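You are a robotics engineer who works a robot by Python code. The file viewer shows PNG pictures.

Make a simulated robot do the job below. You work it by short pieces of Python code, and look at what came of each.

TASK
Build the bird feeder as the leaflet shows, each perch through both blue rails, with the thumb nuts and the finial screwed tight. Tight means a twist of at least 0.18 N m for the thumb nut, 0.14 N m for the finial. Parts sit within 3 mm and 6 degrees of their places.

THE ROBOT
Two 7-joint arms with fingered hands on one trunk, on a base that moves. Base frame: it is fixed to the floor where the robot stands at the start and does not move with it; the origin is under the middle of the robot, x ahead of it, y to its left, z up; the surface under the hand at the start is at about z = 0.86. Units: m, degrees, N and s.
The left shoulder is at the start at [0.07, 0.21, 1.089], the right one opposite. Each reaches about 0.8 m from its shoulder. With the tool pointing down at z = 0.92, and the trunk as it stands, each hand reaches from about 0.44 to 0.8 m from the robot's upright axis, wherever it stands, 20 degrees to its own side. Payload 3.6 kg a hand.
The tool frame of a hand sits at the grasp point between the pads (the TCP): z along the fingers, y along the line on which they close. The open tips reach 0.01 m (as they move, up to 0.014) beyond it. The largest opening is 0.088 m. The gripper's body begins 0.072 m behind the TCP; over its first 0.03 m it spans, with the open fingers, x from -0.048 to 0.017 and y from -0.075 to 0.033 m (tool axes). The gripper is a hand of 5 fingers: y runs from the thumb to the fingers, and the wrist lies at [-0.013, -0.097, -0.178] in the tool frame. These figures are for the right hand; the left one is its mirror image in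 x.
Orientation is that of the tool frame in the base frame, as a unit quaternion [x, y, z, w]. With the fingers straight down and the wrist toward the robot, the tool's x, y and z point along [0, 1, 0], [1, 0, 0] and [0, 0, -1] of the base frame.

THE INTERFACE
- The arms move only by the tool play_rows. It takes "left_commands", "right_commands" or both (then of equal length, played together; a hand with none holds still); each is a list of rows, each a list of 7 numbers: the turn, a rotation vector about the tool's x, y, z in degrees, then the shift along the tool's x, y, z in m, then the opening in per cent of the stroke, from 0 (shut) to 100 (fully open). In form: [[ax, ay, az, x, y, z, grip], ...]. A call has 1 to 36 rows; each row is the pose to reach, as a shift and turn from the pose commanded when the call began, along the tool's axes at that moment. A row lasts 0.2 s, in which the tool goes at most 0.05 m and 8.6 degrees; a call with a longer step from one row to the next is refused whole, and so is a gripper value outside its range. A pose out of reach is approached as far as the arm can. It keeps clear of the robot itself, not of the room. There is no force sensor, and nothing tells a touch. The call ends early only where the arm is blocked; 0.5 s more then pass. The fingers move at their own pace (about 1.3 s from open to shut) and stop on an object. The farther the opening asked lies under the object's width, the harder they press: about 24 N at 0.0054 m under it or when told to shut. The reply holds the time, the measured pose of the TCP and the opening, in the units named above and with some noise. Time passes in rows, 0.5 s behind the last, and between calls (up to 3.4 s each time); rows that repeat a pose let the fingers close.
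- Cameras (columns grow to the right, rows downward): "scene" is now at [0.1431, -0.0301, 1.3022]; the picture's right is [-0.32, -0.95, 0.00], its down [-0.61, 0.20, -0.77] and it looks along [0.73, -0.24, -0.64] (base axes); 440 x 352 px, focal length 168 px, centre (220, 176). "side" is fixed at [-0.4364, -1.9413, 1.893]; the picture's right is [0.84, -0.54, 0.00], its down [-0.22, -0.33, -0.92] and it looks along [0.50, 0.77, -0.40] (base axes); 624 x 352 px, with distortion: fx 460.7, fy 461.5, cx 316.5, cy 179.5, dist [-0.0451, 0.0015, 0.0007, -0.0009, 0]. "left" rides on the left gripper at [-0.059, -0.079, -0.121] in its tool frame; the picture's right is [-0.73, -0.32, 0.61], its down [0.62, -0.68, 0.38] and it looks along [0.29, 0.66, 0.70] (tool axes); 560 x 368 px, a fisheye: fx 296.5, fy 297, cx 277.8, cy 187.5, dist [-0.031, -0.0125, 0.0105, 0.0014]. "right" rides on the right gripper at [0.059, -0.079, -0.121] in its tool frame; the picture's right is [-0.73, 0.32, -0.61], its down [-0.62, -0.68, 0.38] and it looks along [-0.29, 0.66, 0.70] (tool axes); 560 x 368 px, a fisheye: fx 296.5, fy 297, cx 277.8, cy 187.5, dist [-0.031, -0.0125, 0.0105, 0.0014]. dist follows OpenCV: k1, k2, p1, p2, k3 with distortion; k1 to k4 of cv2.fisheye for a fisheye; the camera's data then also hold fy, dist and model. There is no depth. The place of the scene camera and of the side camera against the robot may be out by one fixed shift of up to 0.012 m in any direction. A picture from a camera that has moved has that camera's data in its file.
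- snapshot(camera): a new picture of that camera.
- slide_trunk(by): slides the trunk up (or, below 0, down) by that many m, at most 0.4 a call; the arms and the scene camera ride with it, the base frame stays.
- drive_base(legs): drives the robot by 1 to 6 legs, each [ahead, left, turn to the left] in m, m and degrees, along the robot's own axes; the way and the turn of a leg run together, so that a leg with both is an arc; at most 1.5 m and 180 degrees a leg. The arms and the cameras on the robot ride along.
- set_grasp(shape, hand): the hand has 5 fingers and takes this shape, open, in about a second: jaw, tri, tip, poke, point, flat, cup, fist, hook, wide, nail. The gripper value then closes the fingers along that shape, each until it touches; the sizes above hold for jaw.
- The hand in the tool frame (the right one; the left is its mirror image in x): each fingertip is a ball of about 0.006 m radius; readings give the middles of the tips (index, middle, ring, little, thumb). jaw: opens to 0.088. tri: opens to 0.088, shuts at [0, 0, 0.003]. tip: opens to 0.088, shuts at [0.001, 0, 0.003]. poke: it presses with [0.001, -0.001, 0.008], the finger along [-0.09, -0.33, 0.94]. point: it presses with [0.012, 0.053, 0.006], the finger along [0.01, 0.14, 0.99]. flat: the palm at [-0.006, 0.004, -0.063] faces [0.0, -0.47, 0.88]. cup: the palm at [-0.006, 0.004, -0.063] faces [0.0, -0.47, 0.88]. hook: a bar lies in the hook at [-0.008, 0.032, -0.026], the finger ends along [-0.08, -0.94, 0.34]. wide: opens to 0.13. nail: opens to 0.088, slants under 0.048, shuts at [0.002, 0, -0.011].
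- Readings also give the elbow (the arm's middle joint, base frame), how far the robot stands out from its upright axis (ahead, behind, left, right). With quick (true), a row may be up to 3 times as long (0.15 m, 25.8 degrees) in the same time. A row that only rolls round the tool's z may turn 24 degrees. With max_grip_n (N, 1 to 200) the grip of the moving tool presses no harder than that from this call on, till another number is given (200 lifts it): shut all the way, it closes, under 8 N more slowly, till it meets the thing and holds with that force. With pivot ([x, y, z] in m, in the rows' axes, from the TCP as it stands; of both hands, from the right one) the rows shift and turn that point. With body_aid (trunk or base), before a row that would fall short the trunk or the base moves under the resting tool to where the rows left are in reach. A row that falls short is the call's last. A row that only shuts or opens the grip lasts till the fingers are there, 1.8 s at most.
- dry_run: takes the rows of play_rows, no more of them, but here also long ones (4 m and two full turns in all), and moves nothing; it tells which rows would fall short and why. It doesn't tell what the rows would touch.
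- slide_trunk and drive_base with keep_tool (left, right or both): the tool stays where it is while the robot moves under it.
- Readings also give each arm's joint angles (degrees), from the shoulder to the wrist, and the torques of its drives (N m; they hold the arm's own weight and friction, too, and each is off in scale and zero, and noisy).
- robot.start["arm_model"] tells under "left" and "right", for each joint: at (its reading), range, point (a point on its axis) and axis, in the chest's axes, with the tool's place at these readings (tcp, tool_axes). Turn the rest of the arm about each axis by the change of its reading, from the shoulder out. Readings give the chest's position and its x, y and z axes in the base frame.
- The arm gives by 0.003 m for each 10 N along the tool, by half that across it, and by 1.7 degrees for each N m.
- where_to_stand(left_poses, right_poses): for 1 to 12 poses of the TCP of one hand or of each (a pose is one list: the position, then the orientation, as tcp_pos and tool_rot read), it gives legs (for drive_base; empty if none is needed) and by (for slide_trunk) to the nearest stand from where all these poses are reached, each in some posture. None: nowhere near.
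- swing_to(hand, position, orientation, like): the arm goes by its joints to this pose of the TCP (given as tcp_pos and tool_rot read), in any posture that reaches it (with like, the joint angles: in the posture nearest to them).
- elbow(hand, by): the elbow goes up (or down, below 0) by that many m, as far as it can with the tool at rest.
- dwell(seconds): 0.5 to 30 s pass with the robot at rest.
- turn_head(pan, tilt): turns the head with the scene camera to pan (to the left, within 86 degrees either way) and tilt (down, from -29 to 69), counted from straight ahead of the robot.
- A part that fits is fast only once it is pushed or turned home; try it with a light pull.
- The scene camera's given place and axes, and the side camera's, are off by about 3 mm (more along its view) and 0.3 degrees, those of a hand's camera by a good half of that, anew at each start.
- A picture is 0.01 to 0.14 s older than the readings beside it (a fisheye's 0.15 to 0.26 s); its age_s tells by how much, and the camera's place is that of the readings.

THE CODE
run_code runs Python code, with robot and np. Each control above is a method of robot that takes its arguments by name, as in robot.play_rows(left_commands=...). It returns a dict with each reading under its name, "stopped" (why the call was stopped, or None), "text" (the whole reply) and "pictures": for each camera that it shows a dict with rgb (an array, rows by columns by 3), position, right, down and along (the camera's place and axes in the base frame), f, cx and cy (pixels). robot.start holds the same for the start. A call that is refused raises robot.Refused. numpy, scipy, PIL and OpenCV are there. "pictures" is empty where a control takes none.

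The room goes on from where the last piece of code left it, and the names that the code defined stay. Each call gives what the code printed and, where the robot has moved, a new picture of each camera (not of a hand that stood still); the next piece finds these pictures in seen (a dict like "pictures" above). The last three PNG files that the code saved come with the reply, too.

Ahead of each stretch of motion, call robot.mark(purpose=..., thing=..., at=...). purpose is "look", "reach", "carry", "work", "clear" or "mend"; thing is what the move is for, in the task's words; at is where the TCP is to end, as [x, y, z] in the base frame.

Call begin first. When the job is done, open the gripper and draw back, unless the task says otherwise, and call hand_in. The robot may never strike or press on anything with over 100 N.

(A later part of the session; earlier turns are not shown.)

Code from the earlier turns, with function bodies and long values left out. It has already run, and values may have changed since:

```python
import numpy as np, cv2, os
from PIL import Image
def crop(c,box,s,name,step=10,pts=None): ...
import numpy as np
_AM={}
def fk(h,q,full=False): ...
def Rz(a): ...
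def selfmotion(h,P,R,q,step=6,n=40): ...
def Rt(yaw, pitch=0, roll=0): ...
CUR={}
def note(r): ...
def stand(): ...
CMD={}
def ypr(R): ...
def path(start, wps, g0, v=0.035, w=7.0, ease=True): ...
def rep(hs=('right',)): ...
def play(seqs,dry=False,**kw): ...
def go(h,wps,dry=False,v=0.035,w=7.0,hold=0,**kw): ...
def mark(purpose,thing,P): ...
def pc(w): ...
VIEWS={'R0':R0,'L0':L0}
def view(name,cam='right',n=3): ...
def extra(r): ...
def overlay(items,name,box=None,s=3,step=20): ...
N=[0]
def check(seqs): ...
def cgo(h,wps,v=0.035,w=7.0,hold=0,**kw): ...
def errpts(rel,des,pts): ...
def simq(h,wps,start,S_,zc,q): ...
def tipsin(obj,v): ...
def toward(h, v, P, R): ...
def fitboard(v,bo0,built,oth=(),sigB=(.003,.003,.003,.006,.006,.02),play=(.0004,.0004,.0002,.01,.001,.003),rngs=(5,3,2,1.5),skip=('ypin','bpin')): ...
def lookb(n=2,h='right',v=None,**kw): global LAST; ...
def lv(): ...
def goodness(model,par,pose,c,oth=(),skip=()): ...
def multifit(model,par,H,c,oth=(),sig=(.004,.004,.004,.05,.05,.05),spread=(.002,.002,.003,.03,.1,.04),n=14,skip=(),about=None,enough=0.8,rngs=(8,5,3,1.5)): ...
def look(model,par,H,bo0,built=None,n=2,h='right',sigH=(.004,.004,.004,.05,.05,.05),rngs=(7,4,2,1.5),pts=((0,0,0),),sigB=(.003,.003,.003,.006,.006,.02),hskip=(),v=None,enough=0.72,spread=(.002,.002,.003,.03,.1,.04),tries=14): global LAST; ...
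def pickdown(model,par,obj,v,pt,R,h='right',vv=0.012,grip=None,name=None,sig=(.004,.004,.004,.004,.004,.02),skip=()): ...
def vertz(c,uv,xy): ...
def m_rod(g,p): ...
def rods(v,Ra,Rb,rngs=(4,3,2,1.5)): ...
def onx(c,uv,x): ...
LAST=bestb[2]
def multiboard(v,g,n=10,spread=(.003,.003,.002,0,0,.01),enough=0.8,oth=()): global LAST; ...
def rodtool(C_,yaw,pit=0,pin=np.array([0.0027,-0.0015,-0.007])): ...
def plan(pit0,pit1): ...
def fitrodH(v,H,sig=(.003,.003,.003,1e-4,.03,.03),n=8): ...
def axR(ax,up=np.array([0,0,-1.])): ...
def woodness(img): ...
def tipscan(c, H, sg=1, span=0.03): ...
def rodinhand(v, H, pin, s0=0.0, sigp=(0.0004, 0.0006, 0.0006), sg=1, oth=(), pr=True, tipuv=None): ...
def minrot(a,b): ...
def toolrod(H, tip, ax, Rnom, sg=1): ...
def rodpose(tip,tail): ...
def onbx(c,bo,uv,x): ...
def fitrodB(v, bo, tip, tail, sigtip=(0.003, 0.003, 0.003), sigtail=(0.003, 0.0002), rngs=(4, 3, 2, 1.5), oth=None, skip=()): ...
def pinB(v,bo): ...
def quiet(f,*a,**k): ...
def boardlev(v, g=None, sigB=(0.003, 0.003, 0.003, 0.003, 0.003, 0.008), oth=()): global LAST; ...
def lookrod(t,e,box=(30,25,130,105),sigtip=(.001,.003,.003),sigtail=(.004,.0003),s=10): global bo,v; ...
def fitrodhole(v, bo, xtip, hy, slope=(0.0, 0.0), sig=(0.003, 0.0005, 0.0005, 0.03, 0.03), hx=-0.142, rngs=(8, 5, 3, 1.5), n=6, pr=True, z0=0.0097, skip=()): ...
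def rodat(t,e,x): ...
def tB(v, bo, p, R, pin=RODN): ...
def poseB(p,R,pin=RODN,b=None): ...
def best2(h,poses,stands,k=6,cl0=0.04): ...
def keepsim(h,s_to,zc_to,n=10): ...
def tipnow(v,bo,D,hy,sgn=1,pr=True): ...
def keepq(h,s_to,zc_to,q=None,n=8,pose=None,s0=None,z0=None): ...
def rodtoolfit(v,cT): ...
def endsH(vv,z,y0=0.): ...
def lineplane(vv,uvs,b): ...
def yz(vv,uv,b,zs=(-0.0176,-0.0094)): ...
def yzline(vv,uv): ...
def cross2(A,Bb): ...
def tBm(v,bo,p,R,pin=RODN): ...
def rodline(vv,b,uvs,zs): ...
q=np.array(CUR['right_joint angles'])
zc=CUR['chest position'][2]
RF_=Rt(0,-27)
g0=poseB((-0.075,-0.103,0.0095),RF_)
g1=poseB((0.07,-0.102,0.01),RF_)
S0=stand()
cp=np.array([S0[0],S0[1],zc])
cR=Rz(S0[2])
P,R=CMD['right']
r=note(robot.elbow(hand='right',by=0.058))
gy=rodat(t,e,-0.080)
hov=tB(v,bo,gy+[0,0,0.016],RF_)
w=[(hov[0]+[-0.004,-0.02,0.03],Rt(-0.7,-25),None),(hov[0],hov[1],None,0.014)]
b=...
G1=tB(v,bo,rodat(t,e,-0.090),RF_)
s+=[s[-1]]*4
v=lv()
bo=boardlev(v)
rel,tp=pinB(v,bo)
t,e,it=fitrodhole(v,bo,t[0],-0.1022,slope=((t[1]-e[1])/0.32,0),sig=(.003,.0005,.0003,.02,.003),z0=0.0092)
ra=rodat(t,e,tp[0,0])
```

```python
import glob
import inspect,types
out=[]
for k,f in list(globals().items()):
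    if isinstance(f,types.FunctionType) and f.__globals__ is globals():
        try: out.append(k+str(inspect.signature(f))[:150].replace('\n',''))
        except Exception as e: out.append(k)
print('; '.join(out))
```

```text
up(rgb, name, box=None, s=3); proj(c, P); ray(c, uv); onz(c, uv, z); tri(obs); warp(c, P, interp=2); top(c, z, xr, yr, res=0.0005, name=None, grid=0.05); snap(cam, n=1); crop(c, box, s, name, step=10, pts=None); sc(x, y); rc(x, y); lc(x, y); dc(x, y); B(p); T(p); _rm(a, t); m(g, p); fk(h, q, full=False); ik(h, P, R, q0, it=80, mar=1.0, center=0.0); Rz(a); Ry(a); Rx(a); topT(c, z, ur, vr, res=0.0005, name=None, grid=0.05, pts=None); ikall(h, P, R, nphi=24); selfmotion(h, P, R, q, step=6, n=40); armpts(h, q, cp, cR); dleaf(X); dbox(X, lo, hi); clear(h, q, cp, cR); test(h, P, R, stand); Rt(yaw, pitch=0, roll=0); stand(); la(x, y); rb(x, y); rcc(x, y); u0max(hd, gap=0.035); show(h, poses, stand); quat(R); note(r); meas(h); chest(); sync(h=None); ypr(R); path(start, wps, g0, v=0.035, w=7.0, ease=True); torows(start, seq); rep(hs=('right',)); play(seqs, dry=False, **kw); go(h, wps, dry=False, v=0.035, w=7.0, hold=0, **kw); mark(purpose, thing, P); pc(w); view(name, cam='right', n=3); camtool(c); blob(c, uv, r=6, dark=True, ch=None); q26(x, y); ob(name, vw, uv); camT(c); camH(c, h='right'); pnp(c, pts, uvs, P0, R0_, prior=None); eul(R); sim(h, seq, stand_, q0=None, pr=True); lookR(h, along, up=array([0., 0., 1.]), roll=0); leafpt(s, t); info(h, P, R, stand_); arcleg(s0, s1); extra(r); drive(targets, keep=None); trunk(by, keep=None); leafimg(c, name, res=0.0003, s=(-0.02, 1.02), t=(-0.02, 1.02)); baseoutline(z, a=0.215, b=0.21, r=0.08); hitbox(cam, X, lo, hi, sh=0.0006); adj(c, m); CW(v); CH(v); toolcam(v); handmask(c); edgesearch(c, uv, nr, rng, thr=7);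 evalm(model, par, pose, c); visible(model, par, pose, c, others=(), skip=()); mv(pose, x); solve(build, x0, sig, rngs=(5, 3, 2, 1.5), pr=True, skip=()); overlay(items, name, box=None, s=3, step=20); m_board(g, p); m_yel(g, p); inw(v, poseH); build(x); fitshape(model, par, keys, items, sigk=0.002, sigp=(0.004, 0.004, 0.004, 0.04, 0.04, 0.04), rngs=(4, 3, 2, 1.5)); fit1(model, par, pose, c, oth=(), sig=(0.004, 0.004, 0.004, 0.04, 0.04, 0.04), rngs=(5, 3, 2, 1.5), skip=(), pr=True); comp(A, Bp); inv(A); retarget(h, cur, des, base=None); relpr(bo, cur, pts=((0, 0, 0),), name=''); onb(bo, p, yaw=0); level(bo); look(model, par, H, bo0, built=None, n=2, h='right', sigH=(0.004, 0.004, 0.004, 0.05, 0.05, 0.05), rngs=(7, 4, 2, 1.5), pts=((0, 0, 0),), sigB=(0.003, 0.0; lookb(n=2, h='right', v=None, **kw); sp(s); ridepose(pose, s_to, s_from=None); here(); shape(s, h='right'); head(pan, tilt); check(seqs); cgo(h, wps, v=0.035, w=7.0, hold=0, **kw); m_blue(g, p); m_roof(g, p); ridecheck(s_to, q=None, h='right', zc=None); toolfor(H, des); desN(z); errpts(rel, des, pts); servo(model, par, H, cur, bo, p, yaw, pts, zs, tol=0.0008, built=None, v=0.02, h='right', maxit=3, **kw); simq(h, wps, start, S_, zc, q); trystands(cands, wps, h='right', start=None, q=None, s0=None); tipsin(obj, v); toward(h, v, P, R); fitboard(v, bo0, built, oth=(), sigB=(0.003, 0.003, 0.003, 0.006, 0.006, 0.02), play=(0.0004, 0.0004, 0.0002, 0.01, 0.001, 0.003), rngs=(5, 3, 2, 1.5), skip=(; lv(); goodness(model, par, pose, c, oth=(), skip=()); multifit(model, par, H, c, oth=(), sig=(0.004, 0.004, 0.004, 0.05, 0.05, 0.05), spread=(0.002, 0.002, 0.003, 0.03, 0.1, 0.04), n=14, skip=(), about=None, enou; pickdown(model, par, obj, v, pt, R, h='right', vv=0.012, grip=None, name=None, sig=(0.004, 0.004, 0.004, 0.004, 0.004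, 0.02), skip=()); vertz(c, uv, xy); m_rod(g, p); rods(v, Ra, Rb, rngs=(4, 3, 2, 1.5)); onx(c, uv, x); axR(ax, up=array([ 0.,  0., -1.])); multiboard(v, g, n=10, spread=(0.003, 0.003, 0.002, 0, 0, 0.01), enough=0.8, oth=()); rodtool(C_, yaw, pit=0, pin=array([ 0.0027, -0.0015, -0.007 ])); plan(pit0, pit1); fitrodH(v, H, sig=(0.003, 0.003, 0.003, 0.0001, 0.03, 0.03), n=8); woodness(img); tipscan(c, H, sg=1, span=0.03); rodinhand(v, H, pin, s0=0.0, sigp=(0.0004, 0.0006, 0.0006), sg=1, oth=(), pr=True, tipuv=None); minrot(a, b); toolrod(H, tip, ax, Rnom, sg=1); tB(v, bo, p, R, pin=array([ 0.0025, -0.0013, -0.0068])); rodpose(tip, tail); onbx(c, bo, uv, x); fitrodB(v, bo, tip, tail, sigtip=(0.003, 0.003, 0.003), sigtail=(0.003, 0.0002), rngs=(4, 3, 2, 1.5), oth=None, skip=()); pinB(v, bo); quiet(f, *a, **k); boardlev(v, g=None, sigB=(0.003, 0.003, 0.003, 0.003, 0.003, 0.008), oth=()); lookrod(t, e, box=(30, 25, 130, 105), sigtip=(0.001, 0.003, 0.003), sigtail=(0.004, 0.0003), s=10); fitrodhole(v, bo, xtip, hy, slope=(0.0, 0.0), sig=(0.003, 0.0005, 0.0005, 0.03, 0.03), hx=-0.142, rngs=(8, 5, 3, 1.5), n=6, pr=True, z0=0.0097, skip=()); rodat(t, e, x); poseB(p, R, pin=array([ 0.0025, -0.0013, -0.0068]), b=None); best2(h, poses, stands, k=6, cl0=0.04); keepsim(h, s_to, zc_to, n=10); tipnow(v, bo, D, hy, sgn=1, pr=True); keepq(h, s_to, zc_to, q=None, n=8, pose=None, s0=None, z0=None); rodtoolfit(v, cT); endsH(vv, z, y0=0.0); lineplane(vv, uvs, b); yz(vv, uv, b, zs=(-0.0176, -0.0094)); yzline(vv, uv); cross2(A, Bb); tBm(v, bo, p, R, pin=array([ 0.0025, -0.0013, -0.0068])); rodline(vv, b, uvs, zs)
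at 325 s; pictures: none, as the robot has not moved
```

```python
rep(('right',))
N[0]+=1; v=lv(); view(v,'right',3)
bo=boardlev(v); print(pinB(v,bo))
crop(VIEWS[v],(0,0,560,368),2,'a.png',50)
view('sc','scene',3); crop(VIEWS['sc'],(0,0,440,352),2,'b.png',50)
print(ypr(RF_))
import dis
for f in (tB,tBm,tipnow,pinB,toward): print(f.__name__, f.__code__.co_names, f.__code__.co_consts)
```

```text
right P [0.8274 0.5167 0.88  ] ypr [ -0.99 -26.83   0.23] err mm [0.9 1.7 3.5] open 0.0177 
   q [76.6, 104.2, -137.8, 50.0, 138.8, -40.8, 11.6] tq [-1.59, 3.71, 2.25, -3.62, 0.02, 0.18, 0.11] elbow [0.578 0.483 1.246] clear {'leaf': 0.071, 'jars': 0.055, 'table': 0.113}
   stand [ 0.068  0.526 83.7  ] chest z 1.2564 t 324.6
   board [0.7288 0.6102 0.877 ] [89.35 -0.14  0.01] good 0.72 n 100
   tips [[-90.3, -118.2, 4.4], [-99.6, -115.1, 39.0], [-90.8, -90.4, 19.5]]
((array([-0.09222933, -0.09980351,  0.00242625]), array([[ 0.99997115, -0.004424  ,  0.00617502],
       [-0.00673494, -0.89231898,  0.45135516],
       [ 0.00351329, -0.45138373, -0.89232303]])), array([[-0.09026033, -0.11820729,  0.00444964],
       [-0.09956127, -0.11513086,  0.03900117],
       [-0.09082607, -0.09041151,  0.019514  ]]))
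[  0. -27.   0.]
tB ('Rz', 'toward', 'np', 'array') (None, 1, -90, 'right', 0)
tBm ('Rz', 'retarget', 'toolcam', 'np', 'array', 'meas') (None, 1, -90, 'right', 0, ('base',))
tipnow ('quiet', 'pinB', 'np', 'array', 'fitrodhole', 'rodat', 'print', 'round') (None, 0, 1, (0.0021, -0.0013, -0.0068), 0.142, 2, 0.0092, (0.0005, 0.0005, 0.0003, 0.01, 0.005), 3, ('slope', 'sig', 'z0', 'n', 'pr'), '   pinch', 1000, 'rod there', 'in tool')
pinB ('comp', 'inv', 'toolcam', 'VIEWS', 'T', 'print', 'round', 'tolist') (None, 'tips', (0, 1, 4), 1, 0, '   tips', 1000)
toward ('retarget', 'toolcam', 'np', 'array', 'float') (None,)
at 325 s; pictures: a.png, b.png
```

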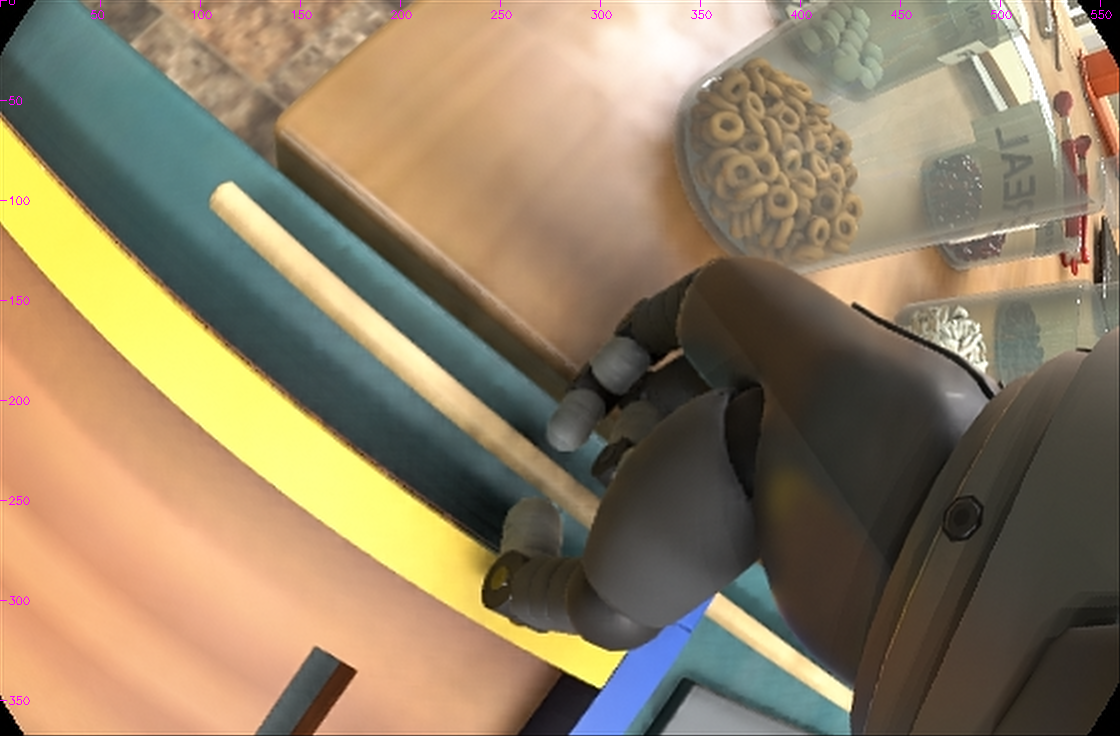

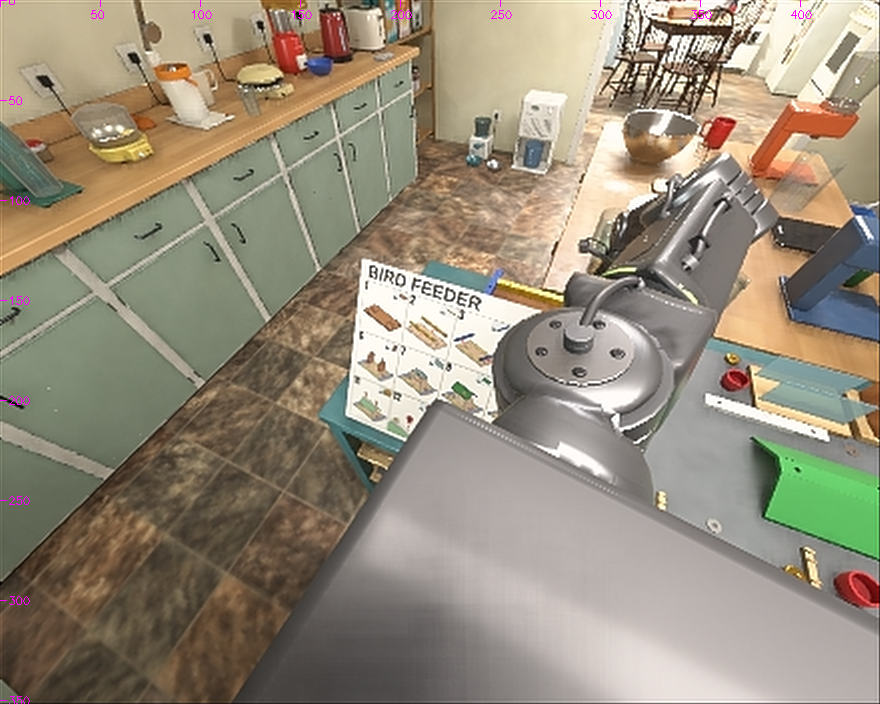

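```python
q=np.array(CUR['right_joint angles']); S=stand(); zc=CUR['chest position'][2]
print(_AM['right']['rng'])
for x in (-0.05,0.019,0.0525):
    w=tB(v,bo,(x,-0.1022,0.010),RF_)
    print(x,w[0].round(4),simq('right',[(w[0],w[1],0)],CMD['right'],S,zc,q))
mark('reach','far perch',CMD['right'][0])
go('right',[(CMD['right'][0],CMD['right'][1],0)],hold=6,max_grip_n=5)
N[0]+=1; v=lv(); view(v,'right',3)
bo=boardlev(v); D=0.1075
r=tipnow(v,bo,D,-0.1022)
overlay(r[2] if len(r)>2 else LAST,'a.png',(60,50,420,360),3,20)
```

```text
[[ -66.  170.]
 [ -23.  147.]
 [-147.  147.]
 [   2.  144.]
 [-164.  164.]
 [ -81.   81.]
 [-172.  172.]]
-0.05 [0.8274 0.5547 0.8775] (array([  72.47314541,   99.66169331, -132.78198052,   50.32432376,  135.68008258,  -41.11842442,   17.73668063]), 14, 0.056, 'jars', 0.0001)
0.019 [0.8282 0.6237 0.8777] (array([  69.94476859,   93.83802881, -124.7992669 ,   49.40880122,  127.45556434,  -43.83701781,   28.11136507]), 14, 0.056, 'jars', 0.0001)
0.0525 [0.8286 0.6572 0.8778] (array([  70.32320451,   90.13671219, -123.13755772,   47.15423952,  125.2352356 ,  -45.67511645,   31.48705516]), 13, 0.056, 'jars', 0.0001)
right P [0.8274 0.5167 0.8798] ypr [ -0.99 -26.83   0.23] err mm [0.9 1.7 3.3] open 0.0026 
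   q [76.6, 104.2, -137.8, 50.0, 138.8, -40.7, 11.6] tq [-1.54, 3.42, 1.65, -3.41, 0.03, 0.16, 0.13] elbow [0.578 0.483 1.246] clear {'leaf': 0.071, 'jars': 0.054, 'table': 0.113}
   stand [ 0.068  0.526 83.7  ] chest z 1.2564 t 327.0
   board [0.729  0.6104 0.8775] [89.33 -0.15  0.01] good 0.83 n 102
v83 tip [ 17.5 -96.6   8.2] tail [-302.4 -107.    10.5] in hole [0.4 0.1] slopes deg [ 1.86 -0.42] sd [0.3 0.1 0.3] [0.06 0.25] good 0.87
   pinch [ -90.2 -101.5    8.5] rod there [ -90.2 -100.1    9. ] in tool [ 2.1 -2.8 -6.5]
at 327 s; pictures: scene, right, side, a.png
```

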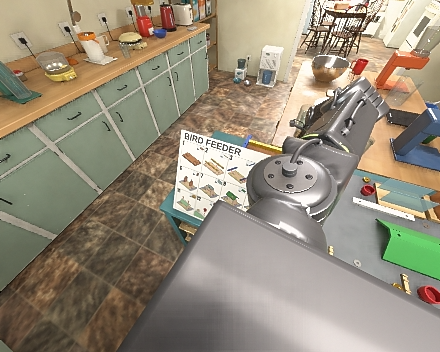

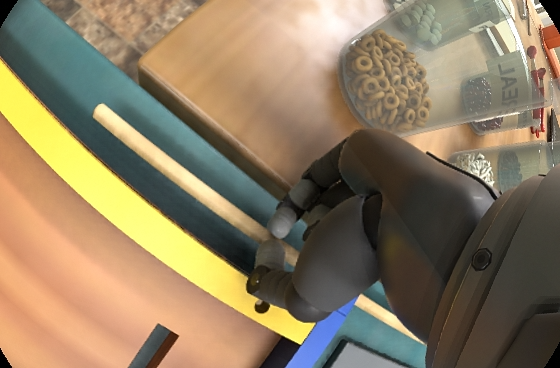

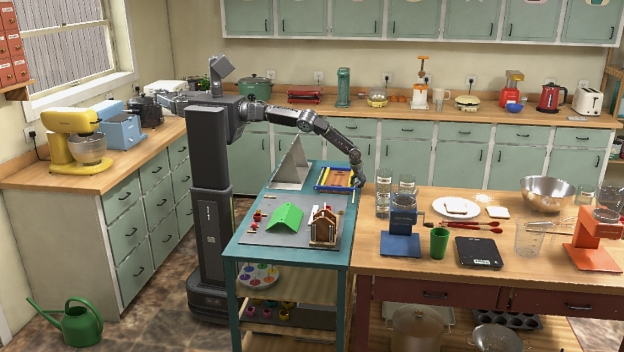

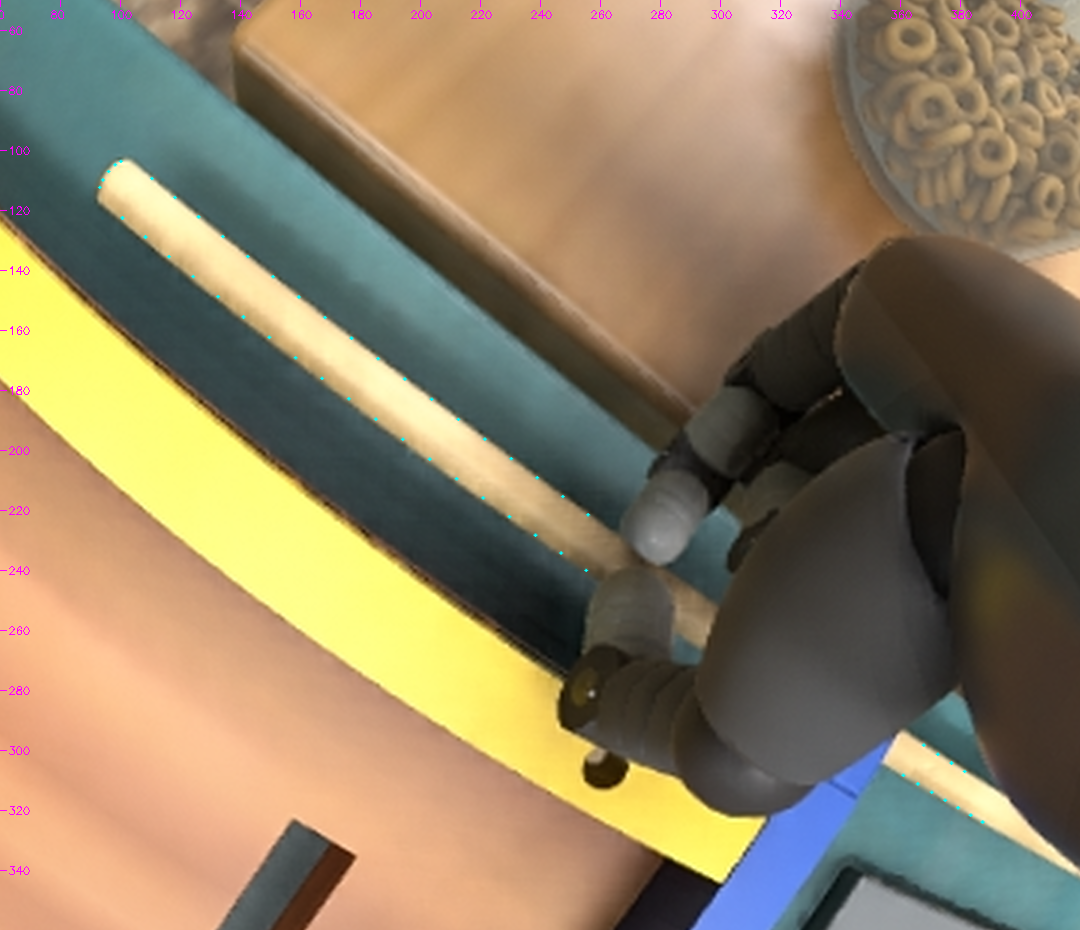

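```python
for k in range(56,84):
    c=VIEWS.get('v%d'%k)
    if c is None: continue
    t=np.array(c['tips']); print(k,(t[[0,4]]*1000).round(1).tolist(), round(float(np.linalg.norm(t[0]-t[4]))*1000,1))
print(pinB(v,bo)[1].round(4))
ims=[crop(VIEWS['v%d'%k],(220,170,340,310),4,None,200) for k in (83,72,74,76)]
Image.fromarray(np.concatenate(ims,1)).save('a.png')
```

```text
56 [[2.7, 4.4, -9.7], [2.5, -10.3, -11.8]] 14.9
57 [[2.7, 4.4, -9.7], [2.5, -10.3, -11.8]] 14.9
58 [[3.6, 6.8, -9.5], [2.5, -10.3, -11.8]] 17.3
59 [[3.6, 6.8, -9.5], [2.5, -9.7, -12.4]] 16.8
60 [[1.6, 14.8, -10.8], [2.5, -15.5, -11.0]] 30.3
61 [[1.6, 14.8, -10.8], [2.5, -15.5, -11.0]] 30.3
62 [[1.6, 14.8, -10.8], [2.5, -15.5, -11.0]] 30.3
63 [[1.6, 14.8, -10.8], [2.5, -15.5, -11.0]] 30.3
64 [[3.5, 5.6, -10.0], [2.4, -10.6, -11.6]] 16.3
65 [[3.5, 5.6, -10.0], [2.4, -10.6, -11.6]] 16.3
66 [[5.2, 4.9, -10.2], [2.4, -10.6, -11.6]] 15.8
67 [[3.7, 5.3, -11.2], [2.8, -10.4, -12.2]] 15.8
68 [[2.3, 14.3, -10.1], [1.1, -20.4, -14.1]] 35.0
69 [[1.8, 13.7, -11.3], [2.0, -15.6, -12.0]] 29.3
70 [[2.2, 14.6, -10.8], [2.6, -13.6, -12.1]] 28.2
71 [[2.4, 5.6, -10.3], [1.9, -9.3, -11.2]] 14.9
72 [[2.4, 5.6, -10.3], [2.4, -10.4, -12.4]] 16.1
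73 [[2.4, 5.6, -10.3], [2.0, -9.9, -10.9]] 15.5
74 [[3.1, 5.4, -10.5], [3.4, -9.9, -10.7]] 15.3
75 [[2.0, 15.3, -10.3], [1.8, -15.7, -10.6]] 31.0
76 [[2.0, 15.3, -10.3], [1.8, -15.7, -10.6]] 31.0
77 [[3.4, 5.9, -8.9], [2.3, -10.2, -12.0]] 16.4
78 [[3.4, 5.9, -8.9], [2.7, -11.2, -11.8]] 17.4
79 [[2.1, 15.5, -10.1], [1.4, -16.1, -11.0]] 31.6
80 [[2.1, 15.5, -10.1], [1.4, -16.1, -11.0]] 31.6
81 [[2.1, 15.5, -10.1], [1.4, -16.1, -11.0]] 31.6
82 [[2.1, 15.5, -10.1], [1.4, -16.1, -11.0]] 31.6
83 [[3.4, 5.1, -10.1], [1.7, -9.7, -12.6]] 15.1
   tips [[-88.9, -108.7, 8.6], [-100.2, -118.9, 45.5], [-90.6, -96.7, 17.5]]
[[-0.0889 -0.1087  0.0086]
 [-0.1002 -0.1189  0.0455]
 [-0.0906 -0.0967  0.0175]]
at 327 s; pictures: a.png
```

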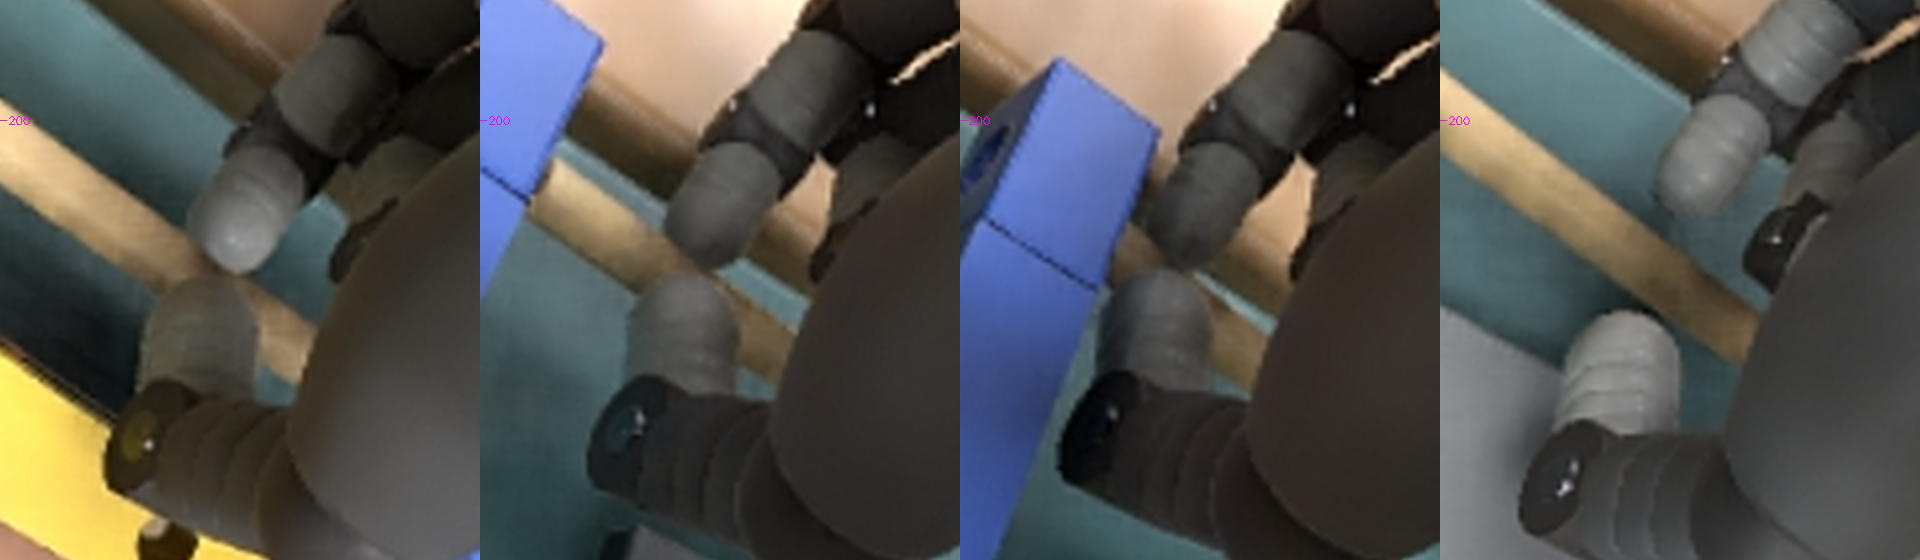

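```python
w=tB(v,bo,(0.0175,-0.1033,0.0100),RF_)
w1=tB(v,bo,(-0.06,-0.1033,0.0098),RF_)
mark('work','far perch',w[0])
cgo('right',[(w1[0],w1[1],0),(w[0],w[1],0)],v=0.012,hold=4,max_grip_n=5)
N[0]+=1; v=lv(); view(v,'right',3)
bo=boardlev(v)
r=tipnow(v,bo,D,-0.1022)
overlay(r[2],'a.png',(20,20,420,360),3,20)
```

```text
right P [0.8313 0.6244 0.8794] ypr [ -0.73 -27.09   0.02] err mm [1.8 2.2 1.1] open 0.0026 
   q [70.7, 94.9, -125.3, 49.6, 127.9, -43.8, 27.2] tq [1.74, 5.67, 2.38, -3.2, 0.0, 0.17, 0.12] elbow [0.589 0.534 1.242] clear {'leaf': 0.066, 'jars': 0.086, 'table': 0.112}
   stand [ 0.068  0.526 83.7  ] chest z 1.2557 t 330.3
   board [0.7281 0.6104 0.8769] [89.09 -0.01  0.12] good 0.84 n 180
v84 tip [ 125.3 -103.6   10.4] tail [-194.7 -102.7    9. ] in hole [-0.6  0.1] slopes deg [-0.16  0.24] sd [0.4 0.1 0.3] [0.05 0.2 ] good 0.88
   pinch [  18.2 -104.7    9.6] rod there [  18.2 -103.3    9.9] in tool [ 2.1 -2.7 -6.4]
at 330 s; pictures: scene, right, side, a.png
```

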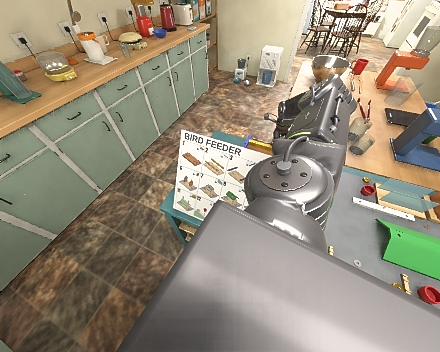

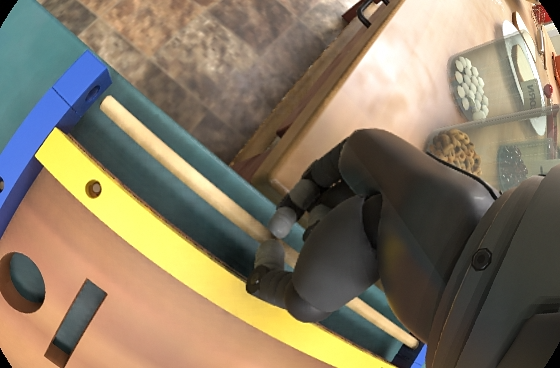

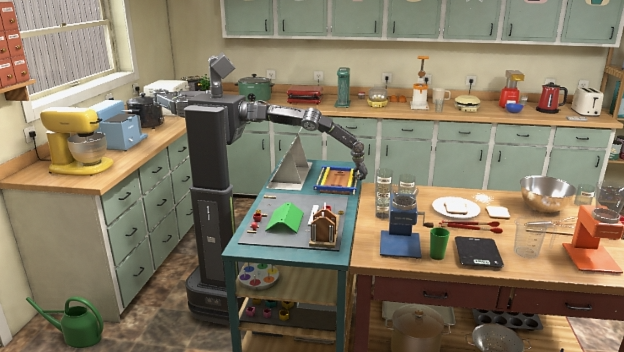

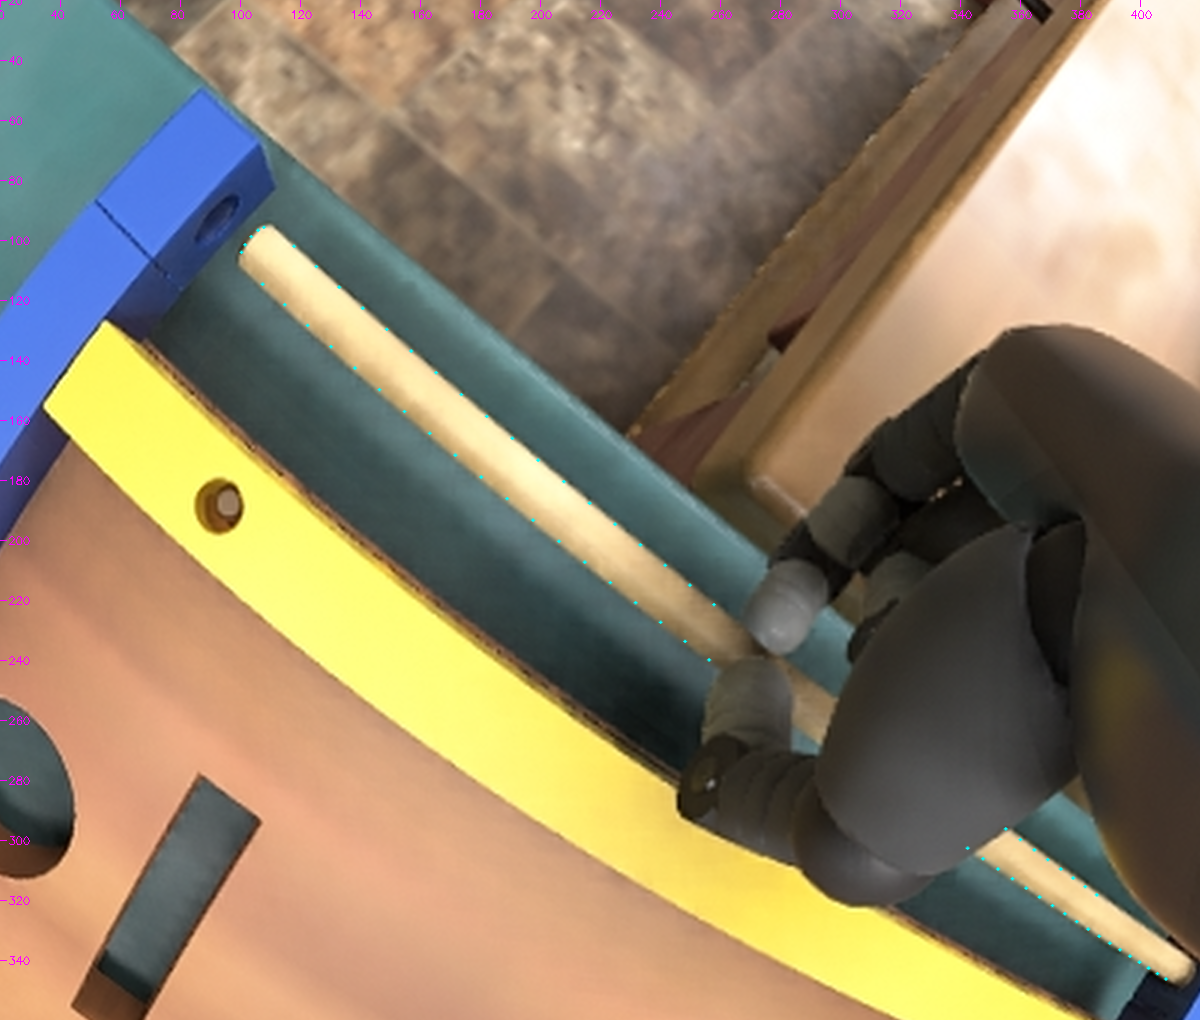

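```python
d=bo[1]@np.array([0.005,0.0009,-0.0001])
go('right',[(CMD['right'][0]+d,CMD['right'][1],0)],v=0.003,hold=4,max_grip_n=5)
N[0]+=1; v=lv(); view(v,'right',3)
bo=boardlev(v); L0=LAST
r=tipnow(v,bo,D,-0.1022)
overlay(L0+r[2],'a.png',(50,45,140,135),10,10)
```

```text
right P [0.8292 0.6302 0.8794] ypr [ -0.49 -26.92   0.14] err mm [0.5 3.  1.2] open 0.0026 
   q [70.7, 95.0, -124.1, 50.3, 126.0, -44.1, 28.8] tq [1.79, 5.36, 2.51, -3.54, -0.04, 0.16, 0.07] elbow [0.589 0.538 1.245] clear {'leaf': 0.066, 'jars': 0.09, 'table': 0.113}
   stand [ 0.068  0.526 83.7  ] chest z 1.2557 t 331.6
   board [0.7294 0.6105 0.8768] [89.21 -0.03  0.18] good 0.87 n 196
v85 tip [ 130.9 -100.6   11.8] tail [-189.1 -103.2    8.9] in hole [-0.6  0.1] slopes deg [0.46 0.52] sd [0.3 0.1 0.3] [0.05 0.2 ] good 0.90
   pinch [  23.9 -103.     9.9] rod there [  23.9 -101.5   10.8] in tool [ 2.1 -3.1 -6.9]
at 332 s; pictures: scene, right, side, a.png
```

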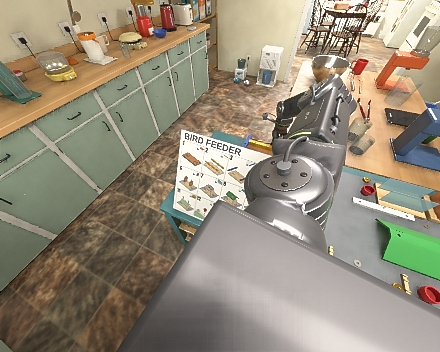

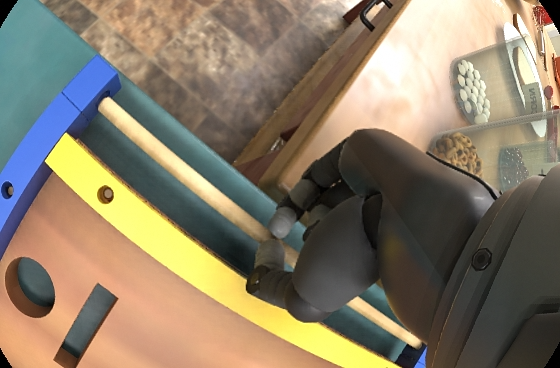

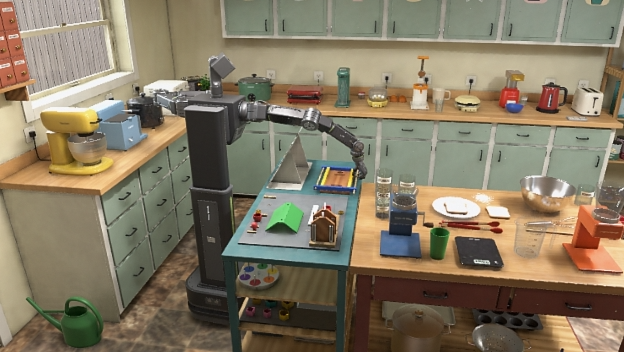

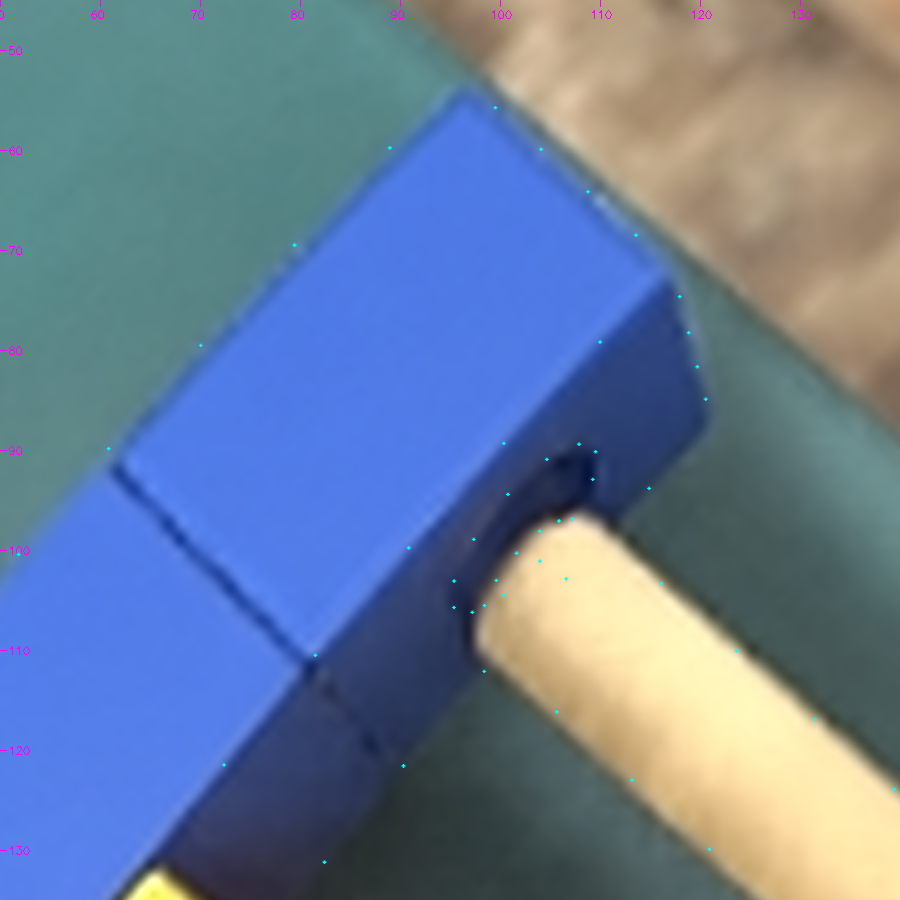

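```python
P0,R0=CMD['right']
d1=bo[1]@np.array([0.0015,-0.0006,-0.0005]); d2=bo[1]@np.array([0.011,-0.0006,-0.0005])
go('right',[(P0+d1,R0,0,0.002),(P0+d2,R0,0,0.0025)],hold=4,max_grip_n=5)
N[0]+=1; v=lv(); view(v,'right',3)
bo=boardlev(v); L0=LAST
r=tipnow(v,bo,D,-0.1022)
overlay(L0+r[2],'a.png',(60,50,170,160),8,10)
```

```text
right P [0.8297 0.6396 0.8797] ypr [ -0.49 -26.92   0.14] err mm [0.3 1.4 2. ] open 0.0026 
   q [70.8, 94.1, -123.3, 50.0, 124.8, -44.6, 30.1] tq [2.06, 5.06, 2.67, -3.5, 0.0, 0.16, 0.1] elbow [0.592 0.537 1.24 ] clear {'leaf': 0.065, 'jars': 0.097, 'table': 0.113}
   stand [ 0.068  0.526 83.7  ] chest z 1.2557 t 333.7
   board [0.7295 0.6104 0.8766] [89.43 -0.06 -0.12] good 0.81 n 200
v86 tip [ 140.5 -101.1   12.3] tail [-179.5 -100.3    8.9] in hole [1.8 0.1] slopes deg [-0.14  0.61] sd [0.5 0.1 0.3] [0.05 0.25] good 0.91
   pinch [  33.  -102.4    9.7] rod there [  33.  -100.8   11.1] in tool [ 2.1 -3.3 -7.4]
at 334 s; pictures: scene, right, side, a.png
```

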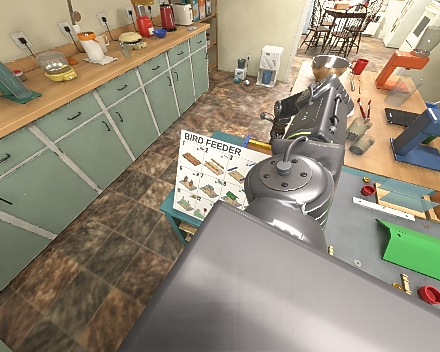

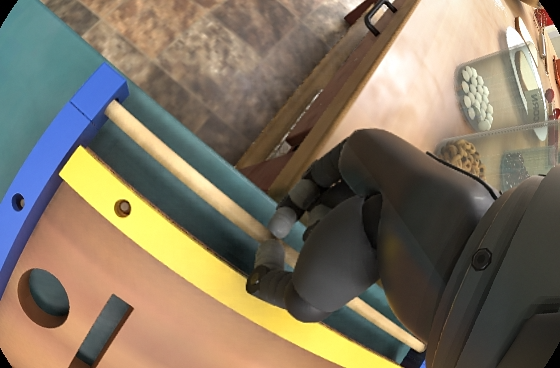

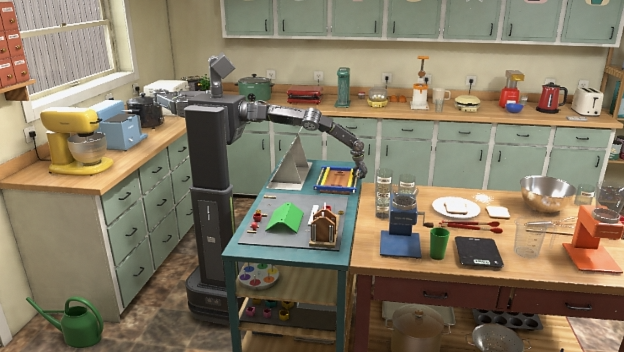

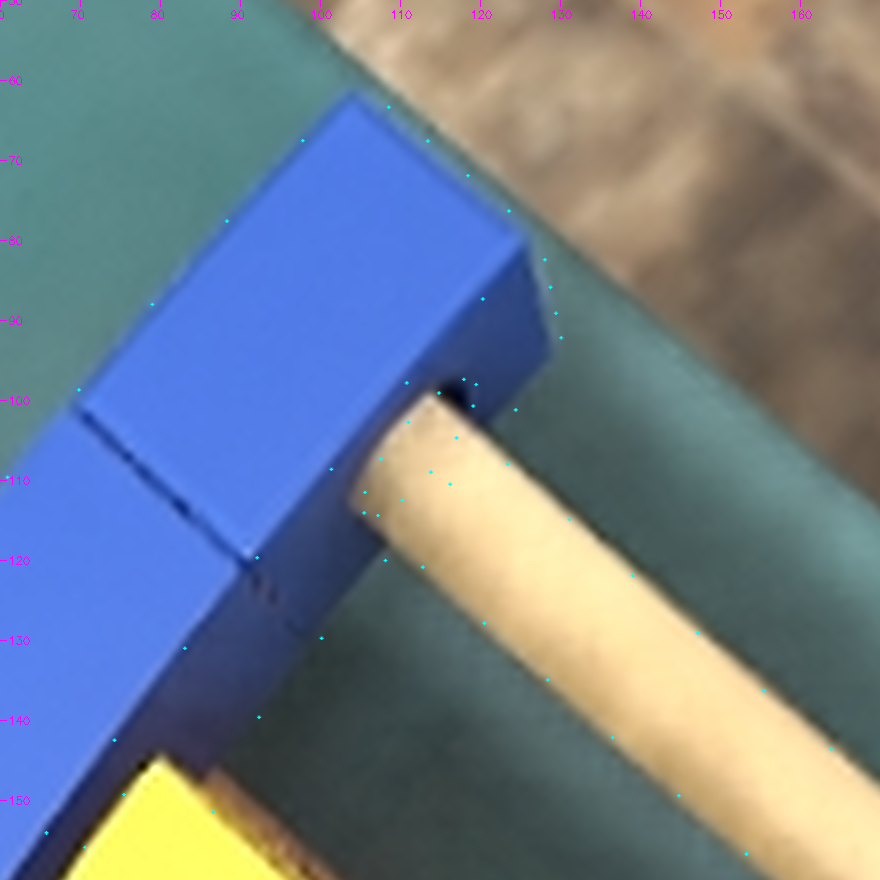

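```python
def rodstrip(vv,p0=(112,108),p1=(262,232),w=10):
    img=np.asarray(VIEWS[vv]['rgb'],np.float32); p0=np.array(p0,float);p1=np.array(p1,float); d=(p1-p0); L=np.linalg.norm(d); d/=L; n=np.array([-d[1],d[0]])
    s=np.arange(-20,L,0.2); t=np.arange(-w-6,w+6,0.2); Q=p0+s[None,:,None]*d+t[:,None,None]*n
    o=cv2.remap(img,Q[...,0].astype(np.float32),Q[...,1].astype(np.float32),cv2.INTER_CUBIC)
    g=o[...,2]; g=g-cv2.GaussianBlur(g,(0,0),sigmaX=60,sigmaY=0.1)
    return np.concatenate([np.clip(o,0,255),np.repeat(np.clip(128+g*8,0,255)[...,None],3,2)],0).astype(np.uint8)
Image.fromarray(np.concatenate([rodstrip(k) for k in('v84','v85','v86')],0)).save('a.png')
```

```text
at 334 s; pictures: a.png
```

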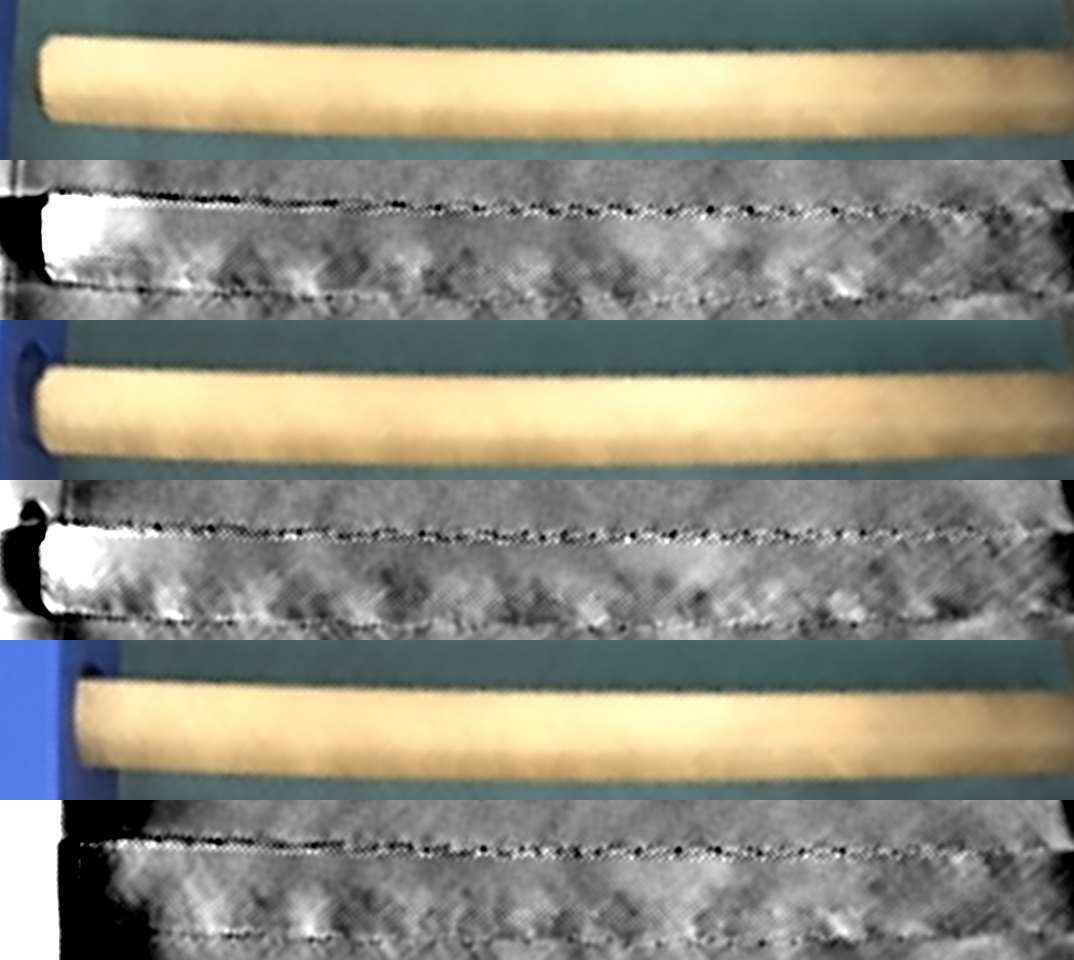

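```python
P0,R0=CMD['right']
d2=bo[1]@np.array([0.0195,-0.0008,-0.0008])
go('right',[(P0+d2,R0,0,0.004)],hold=4,max_grip_n=5)
N[0]+=1; v=lv(); view(v,'right',3)
bo=boardlev(v); L0=LAST
r=tipnow(v,bo,D,-0.1022)
overlay(L0+r[2],'a.png',(70,60,190,180),8,10)
```

```text
right P [0.8318 0.6595 0.8794] ypr [ -0.49 -26.92   0.14] err mm [1.4 1.9 2.5] open 0.0026 
   q [70.6, 91.2, -122.9, 47.8, 125.1, -45.5, 31.2] tq [2.53, 4.58, 2.12, -3.2, 0.04, 0.22, 0.09] elbow [0.593 0.553 1.236] clear {'leaf': 0.062, 'jars': 0.112, 'table': 0.112}
   stand [ 0.068  0.526 83.7  ] chest z 1.2557 t 336.0
   board [0.729  0.6118 0.8764] [89.54  0.07 -0.04] good 0.84 n 192
v87 tip [ 159.9 -101.7    9.7] tail [-160.1 -101.4    9.2] in hole [0.7 0. ] slopes deg [-0.05  0.09] sd [0.4 0.1 0.3] [0.04 0.19] good 0.92
   pinch [  52.6 -103.3    8.7] rod there [  52.6 -101.6    9.6] in tool [ 2.1 -3.1 -6.8]
at 336 s; pictures: scene, right, side, a.png
```

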